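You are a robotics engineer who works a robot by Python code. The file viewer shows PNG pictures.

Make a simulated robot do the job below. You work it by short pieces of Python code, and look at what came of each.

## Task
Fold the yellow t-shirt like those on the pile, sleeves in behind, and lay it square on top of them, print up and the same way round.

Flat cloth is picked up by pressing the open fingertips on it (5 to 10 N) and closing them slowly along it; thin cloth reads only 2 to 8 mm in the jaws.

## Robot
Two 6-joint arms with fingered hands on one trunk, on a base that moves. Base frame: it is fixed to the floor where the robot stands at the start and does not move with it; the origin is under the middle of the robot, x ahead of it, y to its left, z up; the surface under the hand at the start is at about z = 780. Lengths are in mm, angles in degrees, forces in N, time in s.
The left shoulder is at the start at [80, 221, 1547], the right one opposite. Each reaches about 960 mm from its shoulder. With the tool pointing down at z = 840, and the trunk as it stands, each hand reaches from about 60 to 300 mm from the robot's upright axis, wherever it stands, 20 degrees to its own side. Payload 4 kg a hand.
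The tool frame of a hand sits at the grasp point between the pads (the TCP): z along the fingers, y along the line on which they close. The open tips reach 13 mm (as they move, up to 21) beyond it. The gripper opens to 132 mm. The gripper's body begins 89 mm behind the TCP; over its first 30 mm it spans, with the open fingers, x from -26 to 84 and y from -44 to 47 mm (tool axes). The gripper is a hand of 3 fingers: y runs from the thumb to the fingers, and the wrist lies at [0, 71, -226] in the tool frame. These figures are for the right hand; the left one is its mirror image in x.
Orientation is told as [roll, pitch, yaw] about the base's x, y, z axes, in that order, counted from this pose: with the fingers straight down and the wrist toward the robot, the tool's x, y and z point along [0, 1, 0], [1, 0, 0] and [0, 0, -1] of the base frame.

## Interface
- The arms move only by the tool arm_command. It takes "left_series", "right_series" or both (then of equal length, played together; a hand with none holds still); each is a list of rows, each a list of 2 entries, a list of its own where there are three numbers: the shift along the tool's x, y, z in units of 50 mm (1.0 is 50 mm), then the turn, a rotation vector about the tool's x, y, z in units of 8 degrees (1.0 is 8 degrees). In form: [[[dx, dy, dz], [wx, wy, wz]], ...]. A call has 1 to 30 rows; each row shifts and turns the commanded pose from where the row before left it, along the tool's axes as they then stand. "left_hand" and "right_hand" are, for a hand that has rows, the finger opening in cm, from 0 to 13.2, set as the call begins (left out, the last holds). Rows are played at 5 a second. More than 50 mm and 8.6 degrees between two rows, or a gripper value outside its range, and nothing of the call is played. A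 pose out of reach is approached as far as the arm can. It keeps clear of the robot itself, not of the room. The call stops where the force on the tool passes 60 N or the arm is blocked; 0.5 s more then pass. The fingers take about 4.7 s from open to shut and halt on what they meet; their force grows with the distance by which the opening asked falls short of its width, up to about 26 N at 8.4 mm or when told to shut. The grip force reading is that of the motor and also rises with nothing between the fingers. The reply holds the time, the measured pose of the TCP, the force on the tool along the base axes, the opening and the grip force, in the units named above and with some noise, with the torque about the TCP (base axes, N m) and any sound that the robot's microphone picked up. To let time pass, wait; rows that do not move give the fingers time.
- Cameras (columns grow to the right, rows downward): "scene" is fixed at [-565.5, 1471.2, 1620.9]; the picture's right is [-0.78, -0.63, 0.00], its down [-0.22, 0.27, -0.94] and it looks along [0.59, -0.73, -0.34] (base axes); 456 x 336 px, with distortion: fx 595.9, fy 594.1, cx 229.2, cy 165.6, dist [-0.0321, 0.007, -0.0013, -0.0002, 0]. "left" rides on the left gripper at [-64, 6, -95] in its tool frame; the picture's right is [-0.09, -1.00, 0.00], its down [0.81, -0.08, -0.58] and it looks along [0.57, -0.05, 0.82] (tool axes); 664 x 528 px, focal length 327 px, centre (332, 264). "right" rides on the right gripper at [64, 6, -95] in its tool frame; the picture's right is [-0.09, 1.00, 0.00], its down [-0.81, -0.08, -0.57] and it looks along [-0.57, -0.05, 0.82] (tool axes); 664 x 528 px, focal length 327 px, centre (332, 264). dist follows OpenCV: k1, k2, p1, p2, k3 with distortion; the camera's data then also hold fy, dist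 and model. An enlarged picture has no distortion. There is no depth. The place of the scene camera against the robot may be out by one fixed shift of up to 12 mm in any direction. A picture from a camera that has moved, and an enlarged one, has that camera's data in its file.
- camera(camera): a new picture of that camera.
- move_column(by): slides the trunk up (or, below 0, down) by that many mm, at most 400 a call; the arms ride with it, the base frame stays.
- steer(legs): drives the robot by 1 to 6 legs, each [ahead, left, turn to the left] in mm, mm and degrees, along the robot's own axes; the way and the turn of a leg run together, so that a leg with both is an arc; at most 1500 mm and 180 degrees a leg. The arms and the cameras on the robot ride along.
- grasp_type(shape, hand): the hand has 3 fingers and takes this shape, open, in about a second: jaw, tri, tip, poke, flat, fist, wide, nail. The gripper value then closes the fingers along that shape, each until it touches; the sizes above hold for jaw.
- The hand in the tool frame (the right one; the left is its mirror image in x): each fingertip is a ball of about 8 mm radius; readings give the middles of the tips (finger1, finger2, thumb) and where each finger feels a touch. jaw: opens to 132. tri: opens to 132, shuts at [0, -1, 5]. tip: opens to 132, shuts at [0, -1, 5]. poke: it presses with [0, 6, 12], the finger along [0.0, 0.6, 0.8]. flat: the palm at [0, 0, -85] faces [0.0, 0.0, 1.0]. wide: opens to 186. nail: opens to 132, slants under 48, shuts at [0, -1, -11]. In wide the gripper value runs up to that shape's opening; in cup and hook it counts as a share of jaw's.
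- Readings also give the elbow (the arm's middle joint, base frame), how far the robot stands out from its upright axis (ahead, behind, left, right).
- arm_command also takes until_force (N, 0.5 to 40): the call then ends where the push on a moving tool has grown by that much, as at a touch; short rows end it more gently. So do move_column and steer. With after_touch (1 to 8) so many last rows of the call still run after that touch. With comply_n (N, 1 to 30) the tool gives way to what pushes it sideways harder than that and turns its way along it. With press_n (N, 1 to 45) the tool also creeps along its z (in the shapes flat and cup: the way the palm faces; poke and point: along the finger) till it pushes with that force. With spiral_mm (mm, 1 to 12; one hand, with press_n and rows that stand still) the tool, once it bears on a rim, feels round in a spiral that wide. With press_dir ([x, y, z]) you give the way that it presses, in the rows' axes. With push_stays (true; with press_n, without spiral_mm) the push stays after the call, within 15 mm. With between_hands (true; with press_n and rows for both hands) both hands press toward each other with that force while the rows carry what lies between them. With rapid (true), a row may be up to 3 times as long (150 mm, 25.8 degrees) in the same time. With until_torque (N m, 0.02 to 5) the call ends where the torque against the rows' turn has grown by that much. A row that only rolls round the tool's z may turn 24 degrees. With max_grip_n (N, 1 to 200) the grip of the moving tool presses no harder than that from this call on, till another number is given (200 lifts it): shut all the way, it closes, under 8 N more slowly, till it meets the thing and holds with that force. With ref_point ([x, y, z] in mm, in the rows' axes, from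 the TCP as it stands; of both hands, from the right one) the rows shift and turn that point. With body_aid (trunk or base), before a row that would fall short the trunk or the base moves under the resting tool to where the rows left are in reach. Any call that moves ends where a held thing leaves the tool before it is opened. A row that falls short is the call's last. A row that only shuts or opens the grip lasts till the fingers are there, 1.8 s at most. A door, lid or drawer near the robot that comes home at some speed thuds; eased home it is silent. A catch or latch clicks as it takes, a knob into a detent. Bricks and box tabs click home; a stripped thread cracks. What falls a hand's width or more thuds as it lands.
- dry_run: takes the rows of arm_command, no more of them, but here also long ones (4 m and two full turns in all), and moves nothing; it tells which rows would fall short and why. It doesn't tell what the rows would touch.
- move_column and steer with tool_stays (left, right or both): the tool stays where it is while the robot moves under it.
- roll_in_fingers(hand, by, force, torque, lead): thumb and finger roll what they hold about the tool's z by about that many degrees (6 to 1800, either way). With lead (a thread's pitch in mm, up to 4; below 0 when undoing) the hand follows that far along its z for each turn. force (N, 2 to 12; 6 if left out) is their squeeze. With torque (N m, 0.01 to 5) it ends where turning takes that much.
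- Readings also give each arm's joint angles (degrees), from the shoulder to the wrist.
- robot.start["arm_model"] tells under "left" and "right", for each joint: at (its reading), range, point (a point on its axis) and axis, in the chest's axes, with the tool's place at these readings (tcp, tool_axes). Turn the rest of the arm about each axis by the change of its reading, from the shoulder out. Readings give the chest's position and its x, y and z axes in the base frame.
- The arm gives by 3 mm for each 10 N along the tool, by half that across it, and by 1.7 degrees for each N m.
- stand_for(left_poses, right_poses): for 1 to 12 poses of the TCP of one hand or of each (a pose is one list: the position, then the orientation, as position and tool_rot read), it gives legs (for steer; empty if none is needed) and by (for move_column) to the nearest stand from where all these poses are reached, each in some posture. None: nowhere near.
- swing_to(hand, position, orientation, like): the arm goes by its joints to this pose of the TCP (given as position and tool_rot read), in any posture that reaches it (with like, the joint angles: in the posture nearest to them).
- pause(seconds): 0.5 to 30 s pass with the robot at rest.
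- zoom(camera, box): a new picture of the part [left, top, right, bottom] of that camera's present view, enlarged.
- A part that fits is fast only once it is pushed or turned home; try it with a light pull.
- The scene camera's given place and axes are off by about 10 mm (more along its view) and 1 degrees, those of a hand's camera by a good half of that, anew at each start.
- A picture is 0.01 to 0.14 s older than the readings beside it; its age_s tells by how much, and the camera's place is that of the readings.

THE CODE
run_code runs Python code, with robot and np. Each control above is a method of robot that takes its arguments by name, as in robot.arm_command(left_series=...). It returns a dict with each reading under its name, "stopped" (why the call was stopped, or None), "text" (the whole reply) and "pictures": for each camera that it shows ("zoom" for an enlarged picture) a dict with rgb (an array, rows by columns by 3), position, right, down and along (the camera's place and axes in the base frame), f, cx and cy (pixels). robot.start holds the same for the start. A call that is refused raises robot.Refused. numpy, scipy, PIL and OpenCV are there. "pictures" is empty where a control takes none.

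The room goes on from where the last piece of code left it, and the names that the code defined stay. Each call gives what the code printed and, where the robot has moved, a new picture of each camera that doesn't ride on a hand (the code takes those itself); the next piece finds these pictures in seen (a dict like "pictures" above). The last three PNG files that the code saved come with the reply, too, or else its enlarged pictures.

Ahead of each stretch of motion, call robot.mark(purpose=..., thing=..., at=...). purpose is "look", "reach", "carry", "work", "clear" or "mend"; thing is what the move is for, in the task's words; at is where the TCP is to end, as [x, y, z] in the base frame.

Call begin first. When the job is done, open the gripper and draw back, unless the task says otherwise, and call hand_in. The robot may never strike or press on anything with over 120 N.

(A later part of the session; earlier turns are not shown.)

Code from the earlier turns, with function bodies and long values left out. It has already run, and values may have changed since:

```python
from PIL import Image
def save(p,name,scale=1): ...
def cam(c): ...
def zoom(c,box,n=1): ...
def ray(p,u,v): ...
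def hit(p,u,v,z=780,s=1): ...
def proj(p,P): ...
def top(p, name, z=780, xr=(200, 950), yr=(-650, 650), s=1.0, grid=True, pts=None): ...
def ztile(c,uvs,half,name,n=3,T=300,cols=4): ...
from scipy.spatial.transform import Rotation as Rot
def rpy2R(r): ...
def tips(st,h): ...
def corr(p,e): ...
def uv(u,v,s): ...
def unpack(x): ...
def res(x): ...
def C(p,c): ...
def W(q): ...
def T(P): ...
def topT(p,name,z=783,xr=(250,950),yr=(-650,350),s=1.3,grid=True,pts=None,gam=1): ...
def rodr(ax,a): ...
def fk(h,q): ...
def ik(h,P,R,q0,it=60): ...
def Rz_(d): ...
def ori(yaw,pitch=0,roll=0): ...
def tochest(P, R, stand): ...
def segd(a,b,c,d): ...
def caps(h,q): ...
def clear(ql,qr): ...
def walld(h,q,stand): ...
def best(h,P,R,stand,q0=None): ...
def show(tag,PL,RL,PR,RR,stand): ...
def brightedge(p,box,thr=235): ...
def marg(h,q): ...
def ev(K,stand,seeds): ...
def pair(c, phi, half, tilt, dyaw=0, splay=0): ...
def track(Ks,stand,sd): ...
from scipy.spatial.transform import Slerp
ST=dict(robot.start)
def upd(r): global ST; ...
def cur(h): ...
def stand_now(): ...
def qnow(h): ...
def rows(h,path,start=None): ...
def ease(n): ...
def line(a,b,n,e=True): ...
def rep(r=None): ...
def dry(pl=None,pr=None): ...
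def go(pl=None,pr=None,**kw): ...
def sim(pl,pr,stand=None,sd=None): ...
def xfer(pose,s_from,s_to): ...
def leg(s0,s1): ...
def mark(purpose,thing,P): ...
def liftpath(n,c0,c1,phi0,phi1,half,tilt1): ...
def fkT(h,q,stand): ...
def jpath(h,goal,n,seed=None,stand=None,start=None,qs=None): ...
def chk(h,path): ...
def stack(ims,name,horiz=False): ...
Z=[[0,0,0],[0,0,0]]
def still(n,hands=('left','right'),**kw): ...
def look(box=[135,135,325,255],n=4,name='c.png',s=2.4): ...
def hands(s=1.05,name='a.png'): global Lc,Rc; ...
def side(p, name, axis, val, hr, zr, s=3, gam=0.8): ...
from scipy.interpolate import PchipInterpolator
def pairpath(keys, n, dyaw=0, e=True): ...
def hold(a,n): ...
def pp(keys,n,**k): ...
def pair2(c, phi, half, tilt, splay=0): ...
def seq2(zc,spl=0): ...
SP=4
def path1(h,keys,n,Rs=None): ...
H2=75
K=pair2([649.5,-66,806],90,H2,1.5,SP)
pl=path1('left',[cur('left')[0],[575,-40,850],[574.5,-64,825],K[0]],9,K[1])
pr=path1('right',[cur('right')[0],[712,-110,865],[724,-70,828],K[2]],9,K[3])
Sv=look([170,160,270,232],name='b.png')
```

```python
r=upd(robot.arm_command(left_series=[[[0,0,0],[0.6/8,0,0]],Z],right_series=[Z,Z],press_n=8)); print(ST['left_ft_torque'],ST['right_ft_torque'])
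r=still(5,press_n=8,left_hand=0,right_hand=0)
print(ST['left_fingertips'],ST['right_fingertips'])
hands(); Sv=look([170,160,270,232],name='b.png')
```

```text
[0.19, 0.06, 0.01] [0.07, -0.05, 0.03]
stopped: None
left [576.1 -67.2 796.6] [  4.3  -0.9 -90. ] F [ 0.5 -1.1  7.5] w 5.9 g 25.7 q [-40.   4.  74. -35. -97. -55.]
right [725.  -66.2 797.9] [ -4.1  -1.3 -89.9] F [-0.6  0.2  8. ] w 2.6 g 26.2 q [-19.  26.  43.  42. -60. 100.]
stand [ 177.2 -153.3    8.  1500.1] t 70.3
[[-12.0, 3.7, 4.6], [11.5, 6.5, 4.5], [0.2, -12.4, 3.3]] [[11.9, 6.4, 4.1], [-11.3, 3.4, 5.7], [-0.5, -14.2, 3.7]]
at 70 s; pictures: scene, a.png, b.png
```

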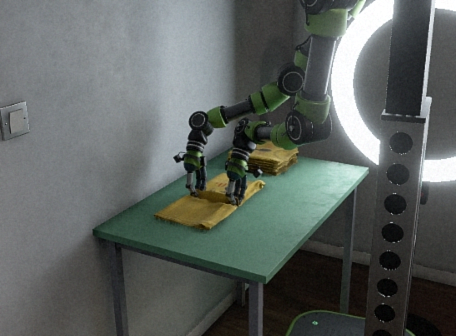

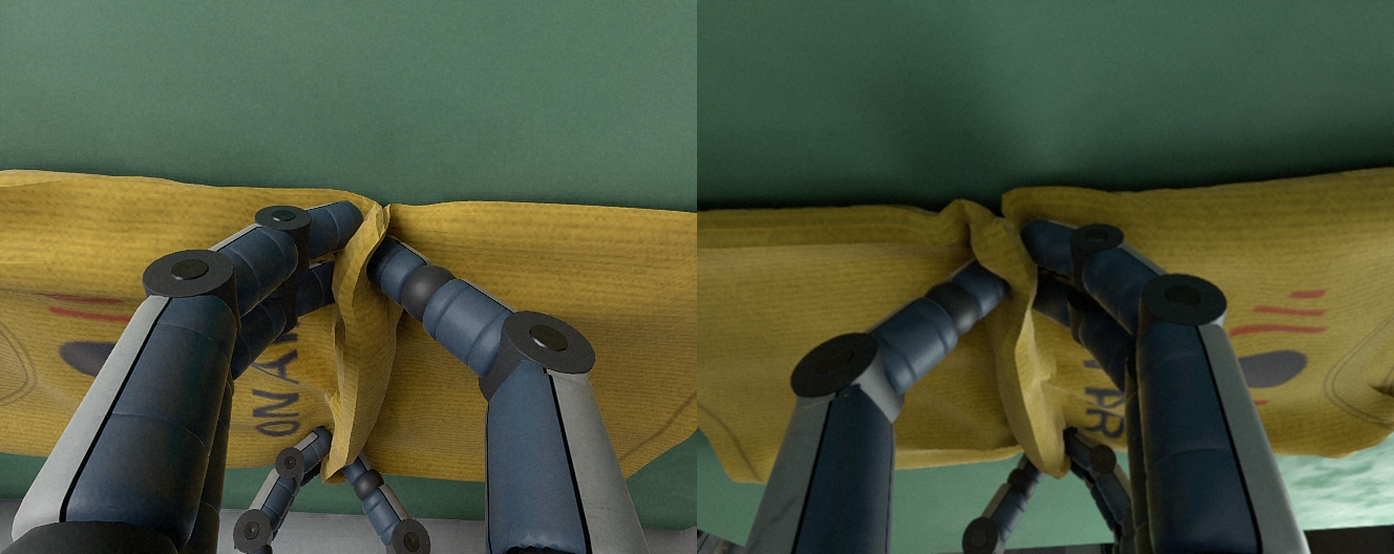

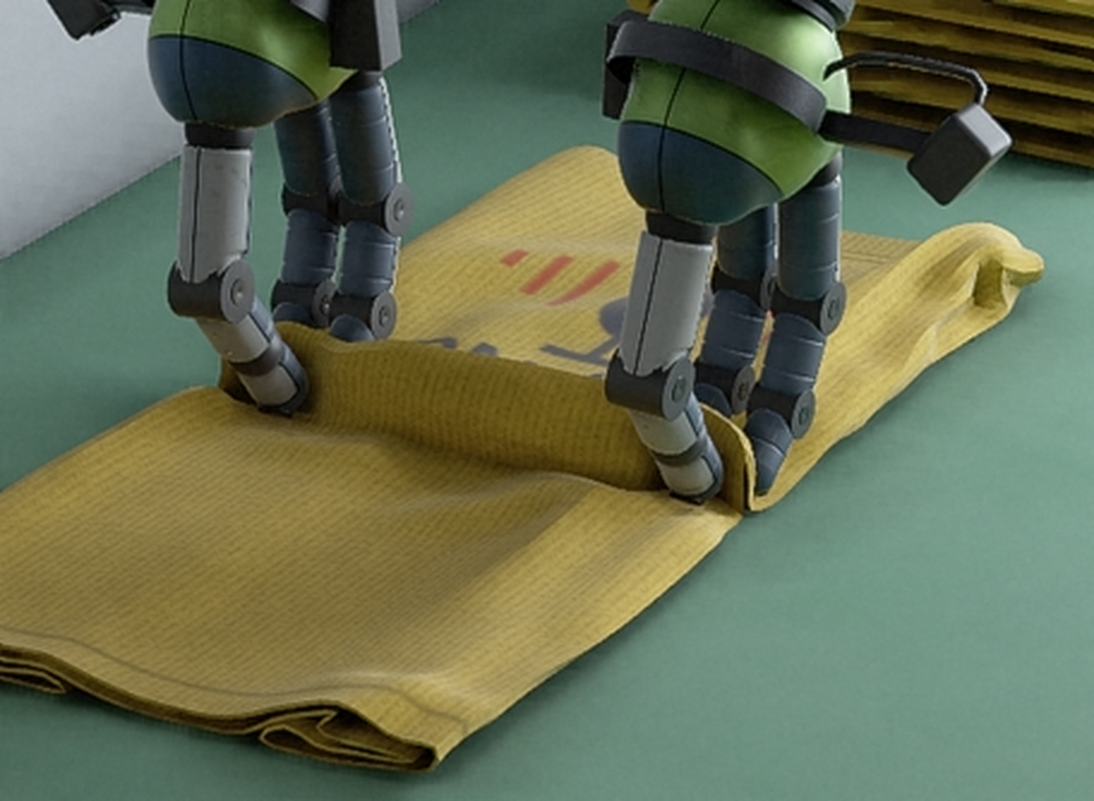

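```python
sN=stand_now(); print(sN)
qn=(qnow('left'),qnow('right'))
def lay(H=75,sp=6):
    return [[505,-476,1042,0,H,0,sp],[600,-476,1008,0,H,6,sp],[680,-476,938,0,H,14,sp],[735,-476,888,0,H,20,sp],[761,-476,862,0,H,22,sp]]
for S4 in [(220,-170,-15),(235,-170,-15),(235,-170,-10),(220,-185,-18)]:
  for z in (1410,1435,1460):
    a,b=pairpath(lay(),6,dyaw=180,e=False); k0=pair2([505,-476,1042],0,75,0,6)
    o=track([k0]+[(x[0],x[1],y[0],y[1]) for x,y in zip(a,b)],S4+(z,),([-50,10,90,-35,-85,-120],[15,0,110,20,-80,150]))
    print(S4,z,[int(x[0]) for x in o],[int(x[3]) for x in o],int(min(x[4] for x in o)),o[0][1].round(),o[0][2].round(),o[-1][1].round(),o[-1][2].round())
```

```text
(np.float64(177.2343777442297), np.float64(-153.25173847501924), np.float64(7.957547059031805), 1500.1)
(220, -170, -15) 1410 [2, 6, 8, 7, 7, 6, 6] [48, 54, 56, 55, 54, 54, 53] 27 [ -64.   15.  119.  -41. -112. -123.] [  26.   -5.  144.   30. -107.  158.] [ -28.   34.   59.   -9.  -76. -133.] [  3.  30.  65.  10. -79. 165.]
(220, -170, -15) 1435 [5, 10, 10, 9, 8, 7, 7] [43, 51, 55, 56, 55, 54, 53] 27 [ -64.   13.  117.  -40. -109. -120.] [  26.   -8.  142.   30. -102.  155.] [ -28.   34.   53.   -9.  -72. -132.] [  3.  30.  60.  10. -75. 164.]
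(220, -170, -15) 1460 [7, 13, 11, 10, 9, 8, 8] [38, 49, 54, 57, 56, 55, 54] 27 [ -64.   11.  115.  -40. -106. -117.] [ 26. -11. 139.  29. -98. 153.] [ -28.   35.   47.  -10.  -66. -131.] [  3.  31.  54.  10. -70. 163.]
(235, -170, -15) 1410 [1, 5, 9, 8, 7, 7, 6] [45, 52, 56, 56, 55, 54, 53] 27 [ -66.   15.  119.  -42. -113. -122.] [  29.   -7.  146.   32. -108.  157.] [ -29.   31.   62.   -9.  -78. -132.] [  3.  27.  69.  10. -81. 165.]
(235, -170, -15) 1435 [3, 9, 10, 9, 8, 7, 7] [39, 49, 54, 56, 56, 55, 54] 27 [ -66.   12.  117.  -41. -110. -119.] [  29.  -10.  143.   31. -103.  154.] [ -29.   32.   57.   -9.  -73. -131.] [  3.  28.  65.  10. -76. 164.]
(235, -170, -15) 1460 [6, 12, 12, 10, 9, 8, 8] [34, 47, 53, 56, 56, 55, 54] 27 [ -66.   10.  115.  -40. -107. -116.] [ 29. -13. 141.  30. -98. 151.] [ -29.   33.   52.  -10.  -69. -130.] [  3.  28.  59.  10. -72. 163.]
(235, -170, -10) 1410 [-2, 7, 10, 9, 8, 7, 7] [36, 49, 54, 56, 55, 54, 53] 27 [ -69.   16.  116.  -41. -112. -122.] [  38.   -9.  147.   34. -109.  155.] [ -34.   36.   55.   -9.  -75. -132.] [  9.  24.  74.  10. -83. 164.]
(235, -170, -10) 1435 [1, 9, 12, 10, 9, 8, 8] [33, 45, 51, 55, 56, 55, 54] 27 [ -69.   14.  115.  -40. -109. -119.] [  38.  -12.  145.   33. -104.  151.] [ -34.   36.   50.  -10.  -70. -131.] [  9.  24.  70.  10. -79. 163.]
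(235, -170, -10) 1460 [4, 12, 13, 12, 10, 9, 9] [27, 42, 49, 54, 56, 55, 54] 27 [ -69.   12.  113.  -39. -106. -117.] [  38.  -15.  142.   32. -100.  148.] [ -34.   38.   43.  -10.  -65. -130.] [  9.  24.  65.  11. -74. 163.]
(220, -185, -18) 1410 [1, 5, 6, 5, 5, 5, 5] [52, 56, 55, 54, 54, 53, 52] 27 [ -62.   12.  123.  -42. -114. -123.] [  19.   -5.  144.   28. -106.  161.] [ -24.   29.   66.   -9.  -79. -134.] [ -2.  31.  62.   9. -78. 167.]
(220, -185, -18) 1435 [4, 9, 7, 6, 6, 5, 5] [49, 56, 56, 55, 54, 53, 53] 27 [ -62.   10.  121.  -41. -111. -120.] [  19.   -9.  142.   27. -101.  158.] [ -24.   29.   61.   -9.  -75. -133.] [ -2.  32.  57.  10. -73. 166.]
(220, -185, -18) 1460 [7, 11, 9, 7, 7, 6, 6] [45, 54, 57, 56, 55, 54, 53] 27 [ -62.    7.  119.  -40. -107. -117.] [ 19. -11. 139.  27. -96. 156.] [ -24.   30.   56.   -9.  -70. -133.] [ -2.  33.  52.  10. -69. 165.]
at 70 s; pictures: none, as the robot has not moved
```

```python
S4=(232,-168,-13,1490); S3u=(sN[0],sN[1],sN[2],1585)
cE,_=xfer(([505,-476,1042],np.eye(3)),S4,S3u); phE=S3u[2]-S4[2]; print(cE,phE)
keys=[[650,-66,883,90,75,1.5,4],[660,-72,960,88,75,14,5],[668,-100,1025,80,75,26,6],[655,-170,1075,62,75,26,7],[610,-260,1115,40,75,12,7],[cE[0],cE[1],cE[2],phE,75,0,6]]
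a,b=pairpath(keys,22,dyaw=180)
o=sim(a,b,S3u,qn)
a2,b2=pairpath(lay(),8,dyaw=180,e=False); o2=sim(a2,b2,S4,(o[-1][1],o[-1][2]))
# the robot's own check, emulated at the present trunk height
dry([xfer(x,S3u,sN) for x in a]+[xfer(x,S4,sN) for x in a2],[xfer(x,S3u,sN) for x in b]+[xfer(x,S4,sN) for x in b2])
```

```text
[ 542.33849923 -343.2306333  1137.        ] 20.957547059031803
marg [17, 16, 15, 15, 14, 14, 14, 12, 11, 10, 9, 8, 8, 7, 8, 8, 9, 10, 10, 11, 11, 9] 
clr [3, 3, 2, 0, -2, 0, 5, 10, 17, 25, 32, 38, 42, 44, 45, 45, 44, 42, 38, 35, 31, 27] 
wall [64, 62, 59, 56, 52, 47, 42, 39, 41, 45, 53, 64, 81, 102, 125, 148, 170, 193, 214, 232, 247, 261] [ -67.    9.  111.  -39. -103. -113.] [ 32. -16. 137.  31. -94. 147.]
marg [15, 16, 14, 12, 11, 10, 10, 10] 
clr [39, 47, 51, 54, 57, 56, 56, 55] 
wall [285, 243, 204, 167, 132, 95, 60, 27] [ -31.   38.   37.  -11.  -59. -129.] [  5.  28.  54.  11. -67. 162.]
every row is in reach
left fingertips at the last pose, as now bent (base frame): [[764.0, -45.0, 863.0], [775.0, -66.0, 867.0], [783.0, -46.0, 860.0]]
right fingertips at the last pose, as now bent (base frame): [[849.0, -196.0, 868.0], [838.0, -175.0, 867.0], [859.0, -176.0, 861.0]]
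at 70 s; pictures: scene
```

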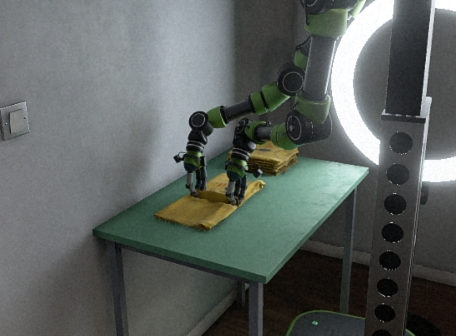

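```python
mark('work','yellow t-shirt',[724.5,-66,883])
r=upd(robot.move_column(by=85)); rep(r)
hands(); Sv=look([160,140,280,232],name='b.png')
```

```text
stopped: None
left [575.3 -66.4 876.9] [  4.1  -0.8 -90. ] F [ 1.  -0.6 -1.9] w 5.4 g 25.9 q [-40.   4.  73. -35. -97. -54.]
right [723.6 -66.5 879.4] [ -4.3  -1.5 -89.9] F [-0.4  0.2  0. ] w 2.3 g 26.3 q [-19.  26.  43.  42. -60. 100.]
stand [ 177.2 -153.3    8.  1585. ] t 72.1
at 72 s; pictures: scene, a.png, b.png
```

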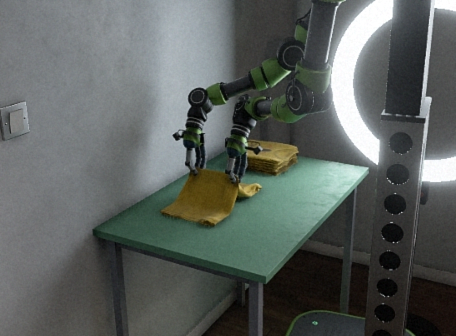

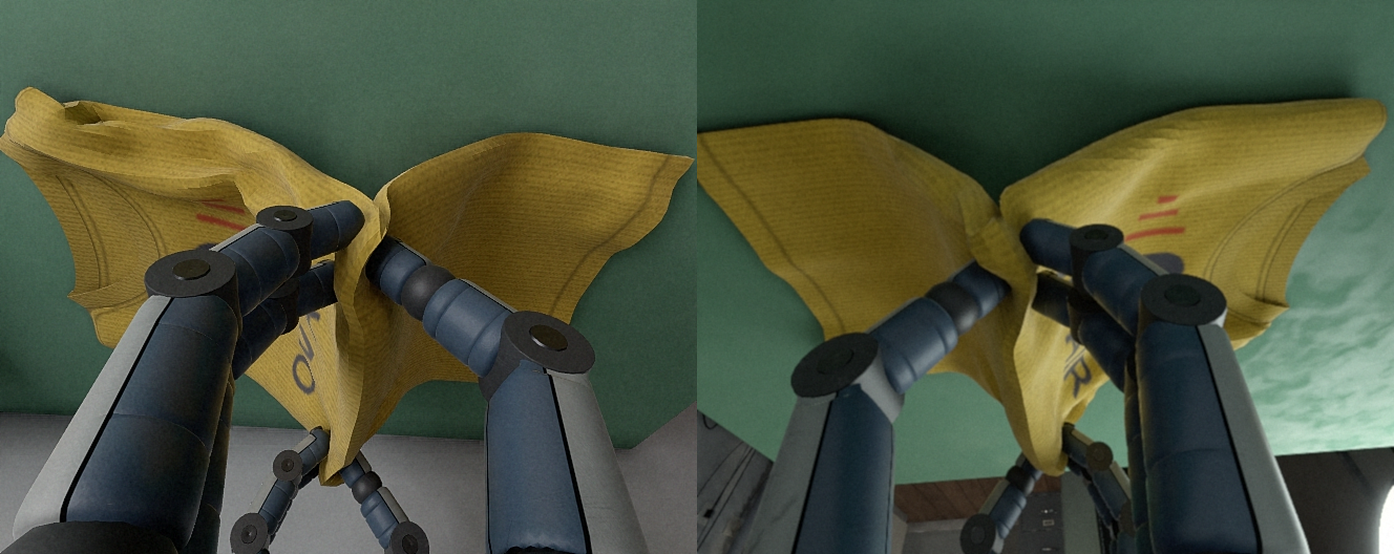

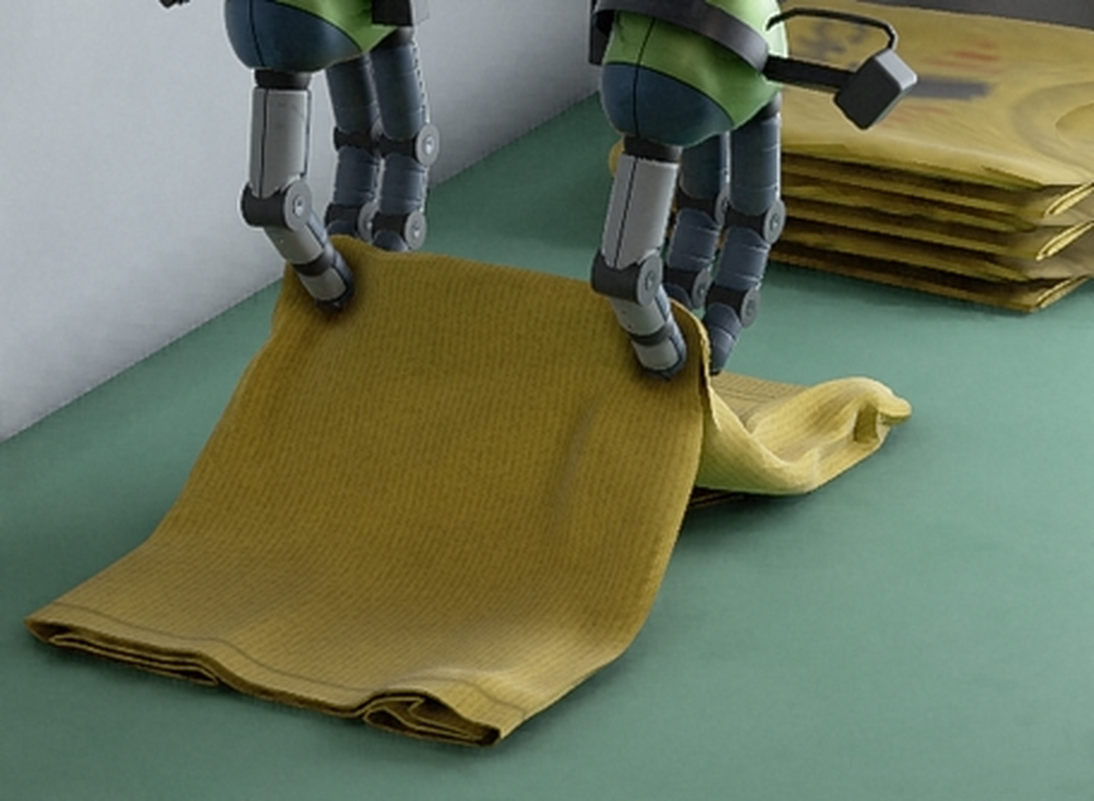

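```python
keys=[[649.5,-66.4,878,90,74.3,1.2,4.2],[658,-68,960,89,75,12,5],[666,-92,1028,82,75,25,6],[655,-170,1078,62,75,26,7],[610,-260,1115,40,75,12,7],[cE[0],cE[1],cE[2],phE,75,0,6]]
pl,pr=pairpath(keys,26,dyaw=180)
chk('left',pl);chk('right',pr); sim(pl,pr)
d=robot.dry_run(left_series=rows('left',pl),right_series=rows('right',pr)); print(d['text'][:300])
assert 'every row' in d['text']
mark('carry','yellow t-shirt',[505,-551,1042])
go(pl,pr)
hands(); Sv=look([215,40,335,190],name='b.png')
```

```text
left max step 21.1 5.5 min z 889
right max step 29.5 5.5 min z 889
marg [17, 16, 15, 14, 13, 13, 13, 13, 12, 10, 10, 9, 9, 8, 8, 7, 7, 8, 8, 9, 9, 10, 11, 11, 10, 9] 
clr [3, 2, 1, 0, -2, -4, -3, 0, 5, 10, 17, 25, 31, 36, 40, 43, 44, 45, 45, 44, 42, 40, 37, 34, 30, 27] 
wall [66, 64, 62, 60, 58, 55, 51, 46, 43, 42, 43, 46, 51, 59, 71, 88, 108, 128, 147, 167, 186, 205, 222, 236, 249, 261] [ -67.    9.  111.  -39. -103. -113.] [ 32. -16. 137.  31. -94. 147.]
every row is in reach
left fingertips at the last pose, as now bent (base frame): [[546.0, -174.0, 1132.0], [555.0, -196.0, 1135.0], [566.0, -176.0, 1135.0]]
right fingertips at the last pose, as now bent (base frame): [[630.0, -325.0, 1132.0], [619.0, -303.0, 1132.0], [641.0, -305.0, 1133.0]]
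stopped: None
left [ 516.6 -273.3 1137.8] [   6.    -0.  -159.1] F [ 0.7  0.4 -2.2] w 4.8 g 25.9 q [ -67.    9.  111.  -39. -103. -113.]
right [ 567.6 -413.4 1137.3] [-5.800e+00 -1.000e-01 -1.593e+02] F [-0.1  0.8 -0.4] w 2.5 g 25.3 q [ 32. -16. 138.  30. -93. 147.]
stand [ 177.2 -153.3    8.  1584.9] t 78.3
wall s 53
at 79 s; pictures: scene, a.png, b.png
```

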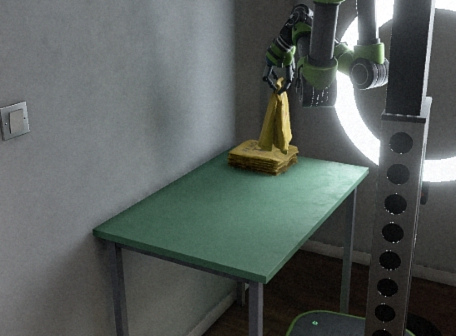

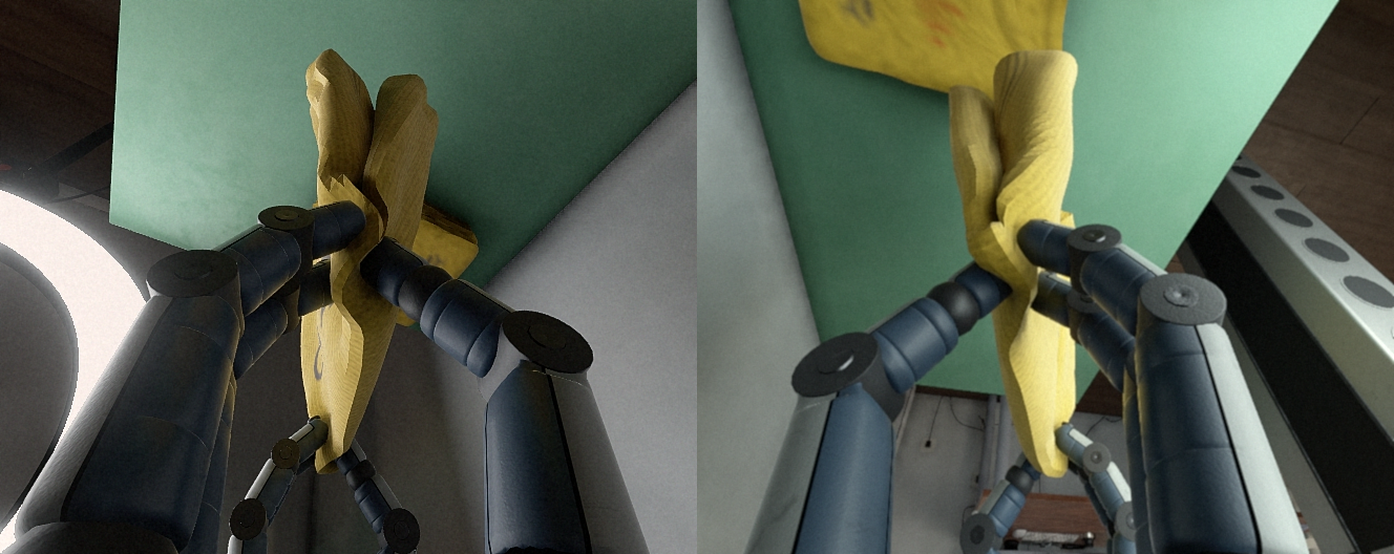

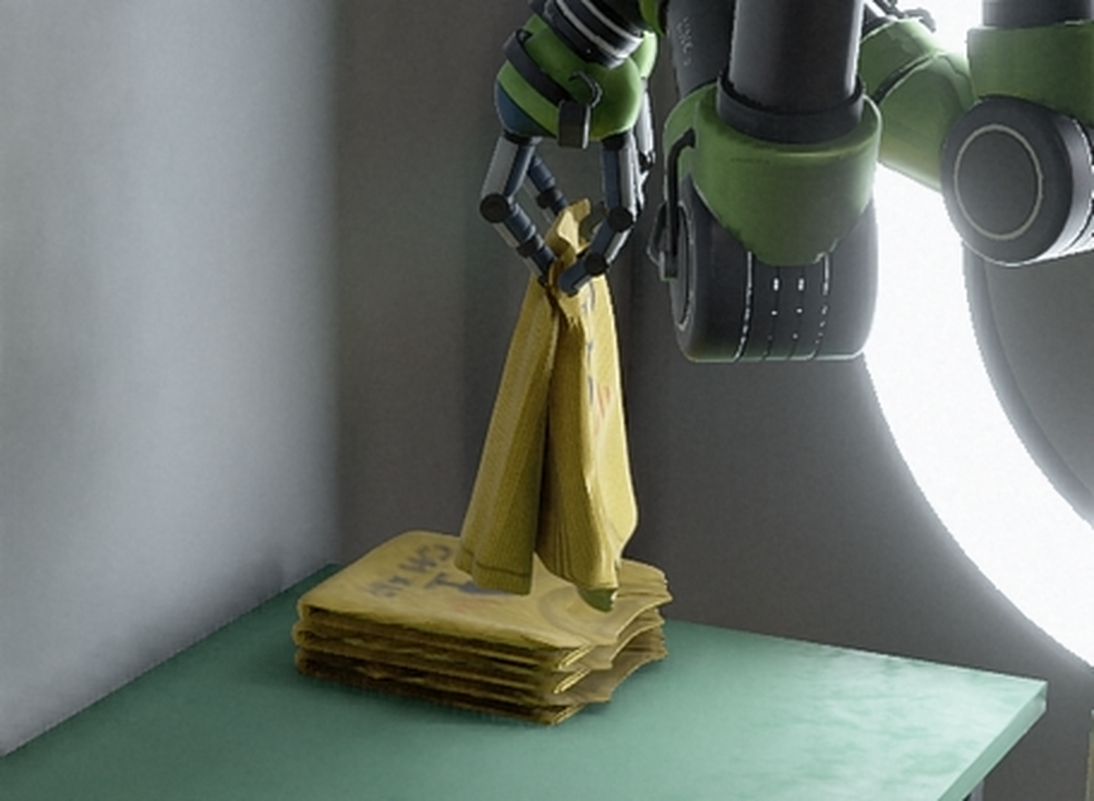

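```python
p=look([250,95,310,160],n=8,name='b.png',s=2.6)
a=zoom('left',[260,30,450,230],4); b=zoom('right',[210,30,400,230],4)
stack([Image.fromarray((255*(p['rgb']/255)**0.7).astype(np.uint8)) for p in (a,b)],'a.png',True)
stack([topT(p,None,z=925,xr=(420,680),yr=(-520,-180),s=2,gam=0.8) for p in (Lc,Rc)],'c.png',True)
```

```text
at 80 s; pictures: b.png, a.png, c.png
```

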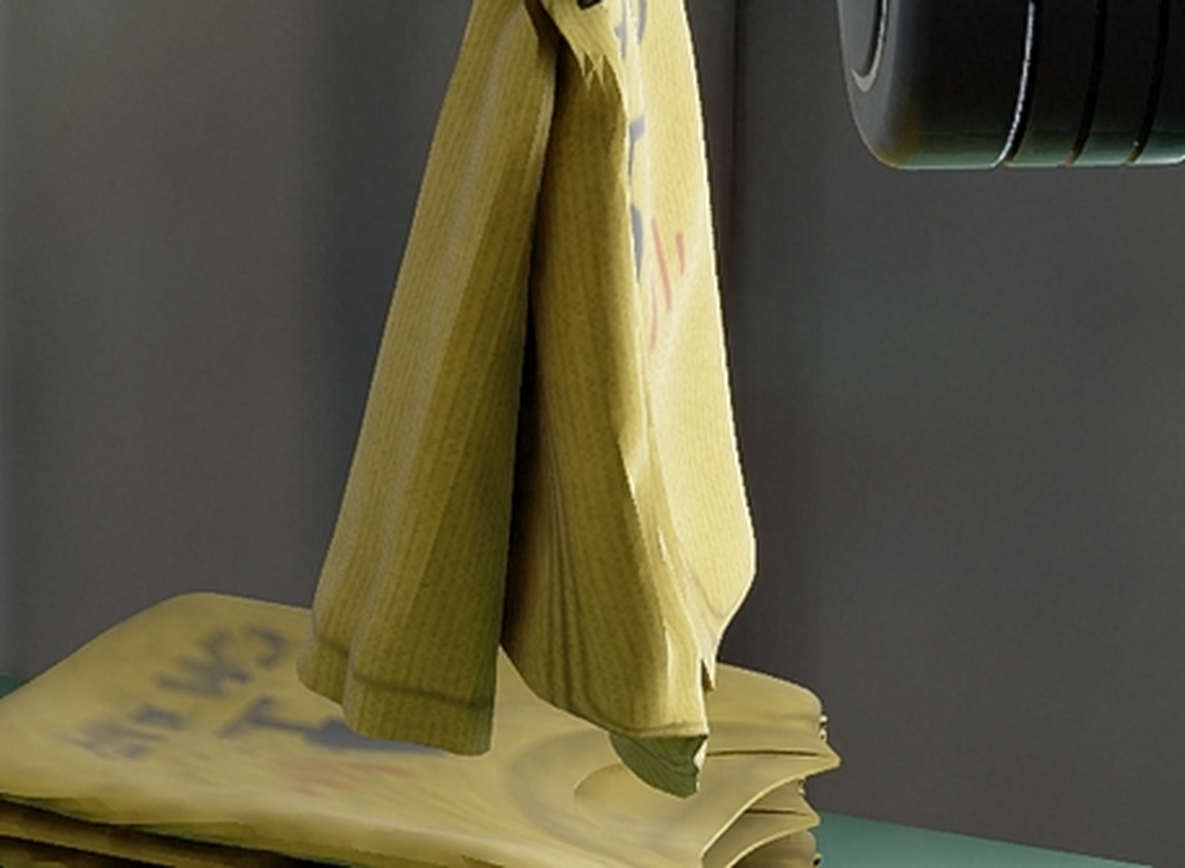

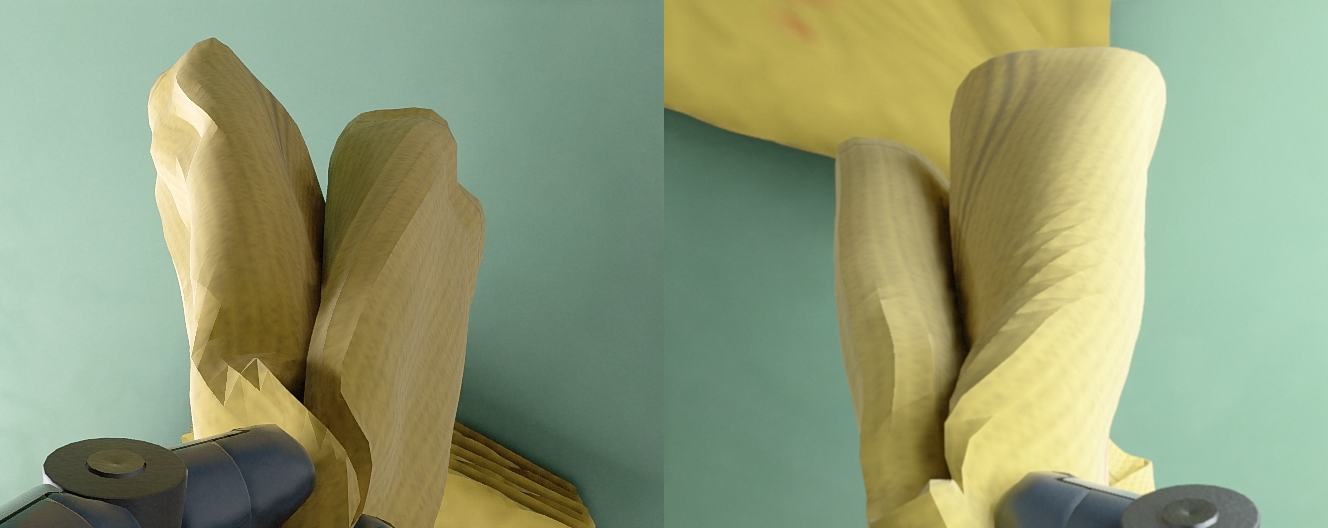

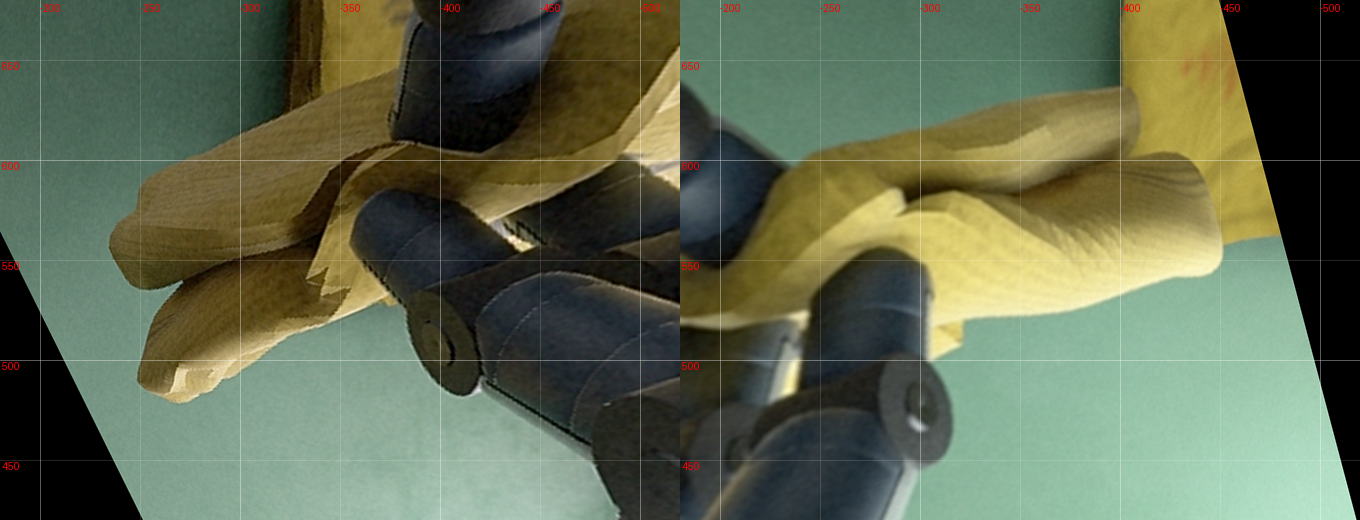

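```python
S4=(213,-168,-13,1472)
sN=stand_now()
print(xfer(((cur('left')[0]+cur('right')[0])/2,np.eye(3)),sN,S4)[0])
a2,b2=pairpath(lay(),8,dyaw=180,e=False); o2=sim(a2,b2,S4,(qnow('left'),qnow('right')))
mark('carry','yellow t-shirt',[486,-551,1030])
r=upd(robot.steer(legs=[leg(sN,S4)])); rep(r)
hands(); Sv=look([215,40,335,190],name='b.png')
stack([topT(p,None,z=833,xr=(420,850),yr=(-640,-300),s=2,gam=0.8) for p in (Lc,Rc)],'c.png',True)
```

```text
[ 485.73160986 -476.02688435 1024.65      ]
marg [15, 13, 12, 11, 10, 9, 9, 9] 
clr [45, 50, 54, 56, 56, 55, 55, 54] 
wall [285, 243, 204, 167, 132, 95, 60, 27] [ -30.   41.   35.  -10.  -60. -130.] [  5.  32.  52.  11. -68. 163.]
stopped: None
left [ 488.3 -400.2 1137.8] [   5.9    0.  -179.8] F [ 0.5 -0.3 -2.2] w 4.7 g 26.4 q [ -67.    9.  111.  -39. -103. -113.]
right [ 487.2 -549.9 1136.6] [  -6.     0.3 -179.9] F [-0.1  1.2  0.1] w 2.4 g 26.2 q [ 32. -16. 138.  31. -93. 147.]
stand [ 215.3 -171.2  -12.7 1584.9] t 81.6
at 82 s; pictures: scene, a.png, b.png, c.png
```

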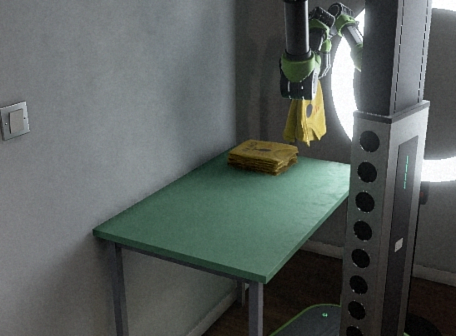

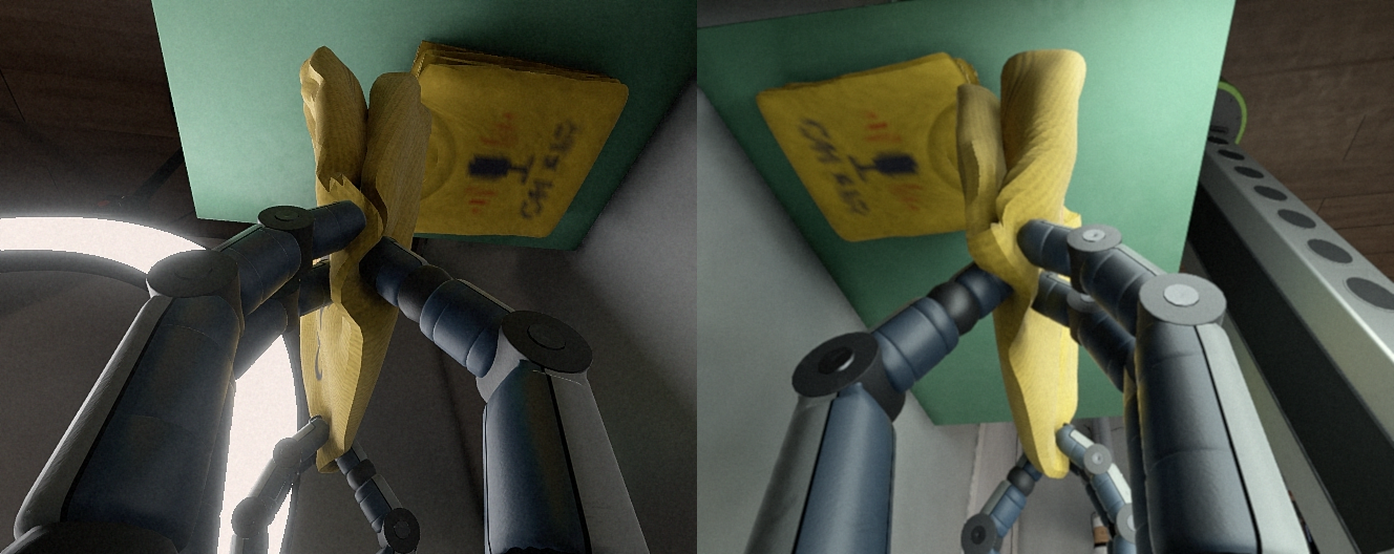

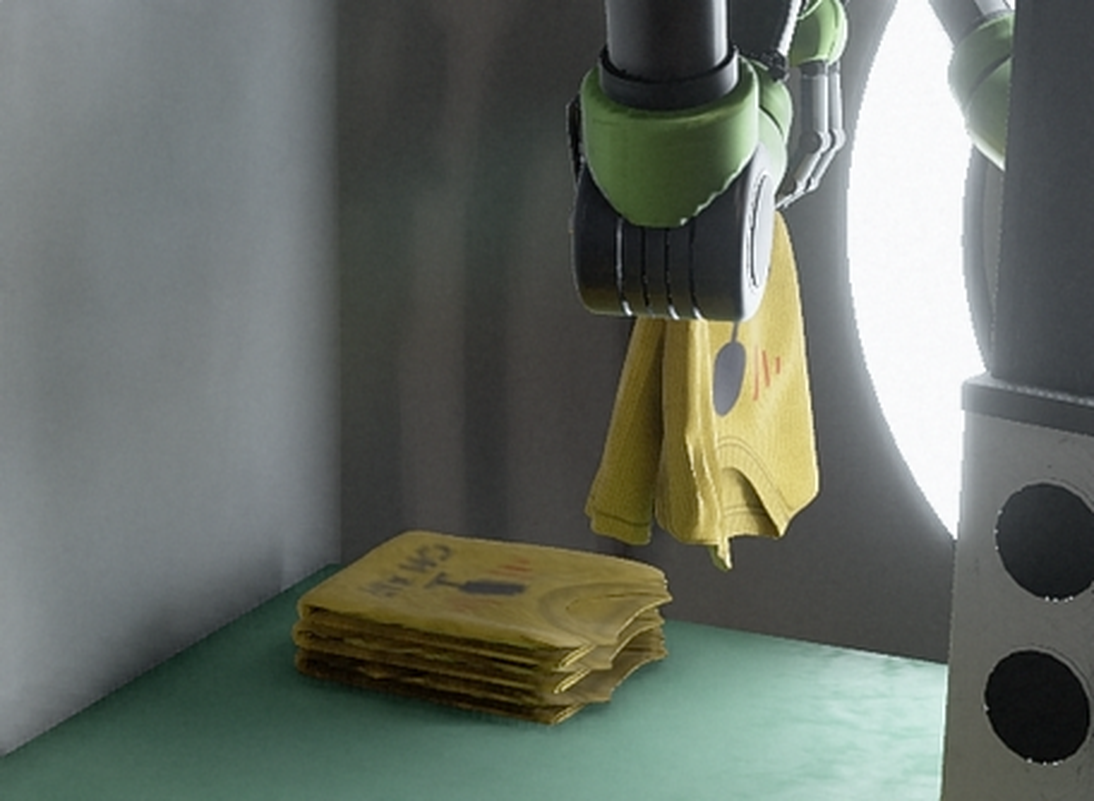

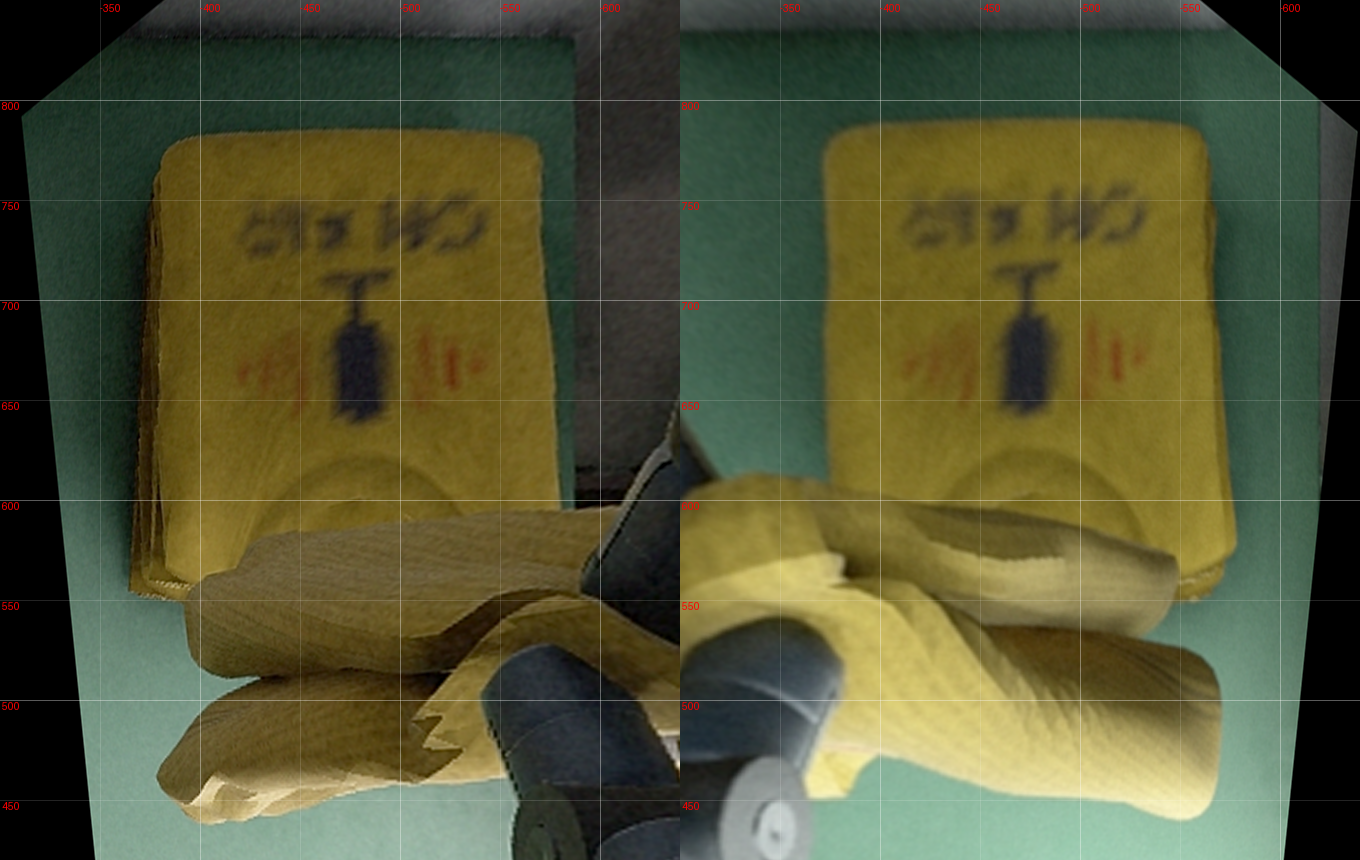

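```python
BP=-476.5
pl,pr=pairpath([[487.7,-475,1137.2,0,75,0,6],[460,BP,1135,0,75,0,6]],3,dyaw=180)
sim(pl,pr); go(pl,pr)
r=upd(robot.move_column(by=-110)); rep(r)
keys=[[461,BP,1026,0,75,0,6],[520,BP,1024,0,75,2,6],[600,BP,1005,0,75,7,6],[680,BP,942,0,75,14,6]]
pl,pr=pairpath(keys,14,dyaw=180); sim(pl,pr); dry(pl,pr)
hands(); Sv=look([215,80,335,190],name='b.png')
```

```text
marg [8, 7, 6] 
clr [24, 19, 15] 
wall [355, 366, 374] [ -71.    8.  112.  -40. -105. -110.] [ 37. -20. 140.  33. -95. 143.]
stopped: None
left [ 459.7 -400.5 1134.8] [   5.9    0.  -179.8] F [ 0.8 -0.  -2.2] w 4.7 g 26.0 q [ -70.    9.  112.  -41. -105. -111.]
right [ 459.2 -550.5 1135.3] [-5.800e+00 -1.000e-01 -1.799e+02] F [ 0.3  0.7 -0.3] w 2.4 g 25.9 q [ 37. -20. 140.  33. -95. 143.]
stand [ 215.3 -171.2  -12.7 1584.9] t 83.2
wall s 8
stopped: None
left [ 460.3 -401.2 1025.7] [   6.     0.  -179.8] F [ 0.8 -0.  -2.2] w 4.7 g 25.7 q [ -70.    9.  112.  -41. -105. -111.]
right [ 459.8 -550.8 1026. ] [-5.800e+00 -1.000e-01 -1.799e+02] F [-0.5  1.3 -0.1] w 2.4 g 25.8 q [ 37. -19. 140.  33. -95. 143.]
stand [ 215.3 -171.2  -12.7 1475.1] t 85.1
marg [7, 9, 10, 13, 16, 15, 14, 12, 11, 11, 10, 10, 10, 10] 
clr [21, 27, 32, 37, 43, 47, 50, 53, 55, 56, 57, 56, 56, 56] 
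wall [363, 348, 331, 311, 289, 265, 240, 217, 195, 176, 159, 144, 133, 124] [ -39.   22.   80.  -17.  -82. -126.] [  9.  12.  94.  14. -84. 162.]
every row is in reach
left fingertips at the last pose, as now bent (base frame): [[731.0, -272.0, 936.0], [733.0, -296.0, 940.0], [748.0, -281.0, 937.0]]
right fingertips at the last pose, as now bent (base frame): [[760.0, -441.0, 938.0], [756.0, -418.0, 938.0], [774.0, -427.0, 936.0]]
at 86 s; pictures: scene, a.png, b.png
```

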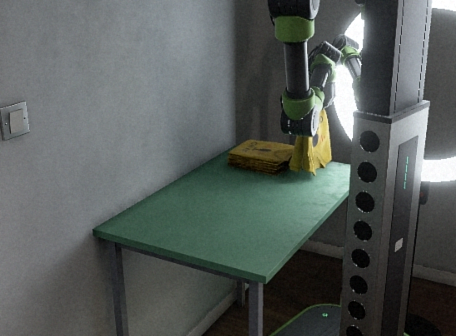

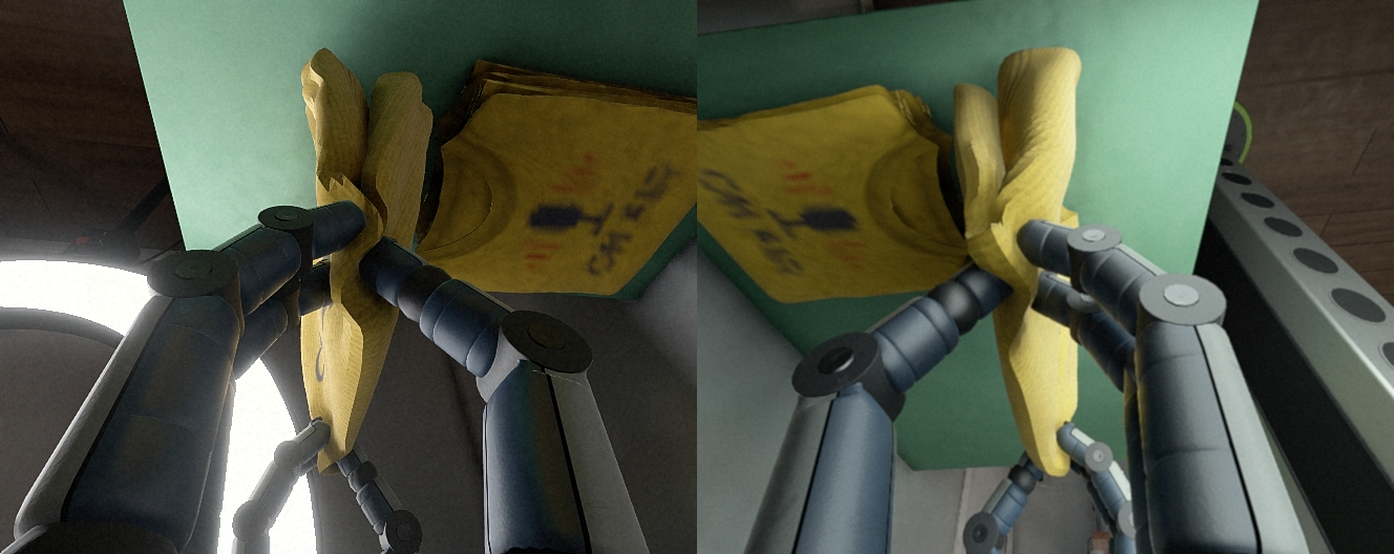

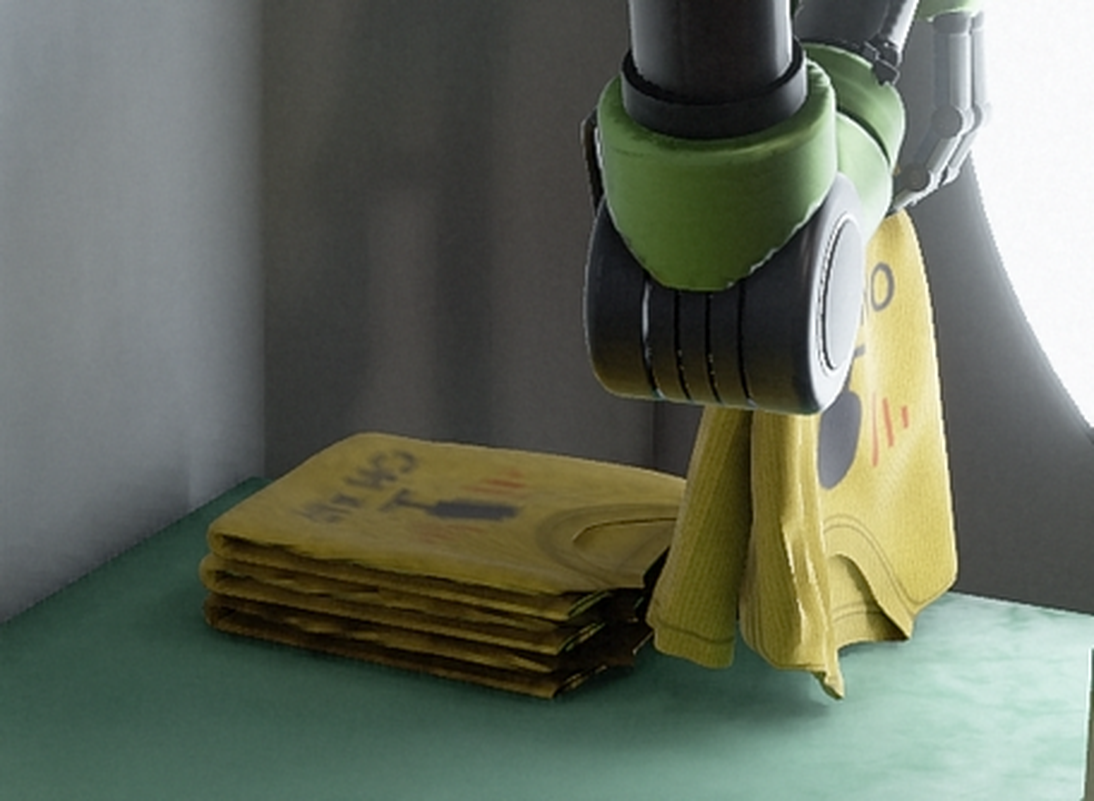

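```python
mark('carry','yellow t-shirt',[761,BP-75,862])
go(pl,pr)
hands(); Sv=look([215,100,325,190],name='b.png')
stack([topT(p,None,z=845,xr=(450,850),yr=(-640,-300),s=2,gam=0.8) for p in (Lc,Rc)],'c.png',True)
```

```text
stopped: None
left [ 679.  -402.   941.7] [  6.  -14.1 179.8] F [-0.  -0.1 -1.4] w 4.8 g 25.5 q [ -39.   22.   80.  -17.  -82. -126.]
right [ 680.4 -551.9  942.2] [  -6.1  -13.9 -179.9] F [-0.2  0.4  0.2] w 2.5 g 25.9 q [ 10.  12.  95.  14. -84. 162.]
stand [ 215.3 -171.2  -12.7 1475.2] t 89.0
wall s 39
at 89 s; pictures: scene, a.png, b.png, c.png
```

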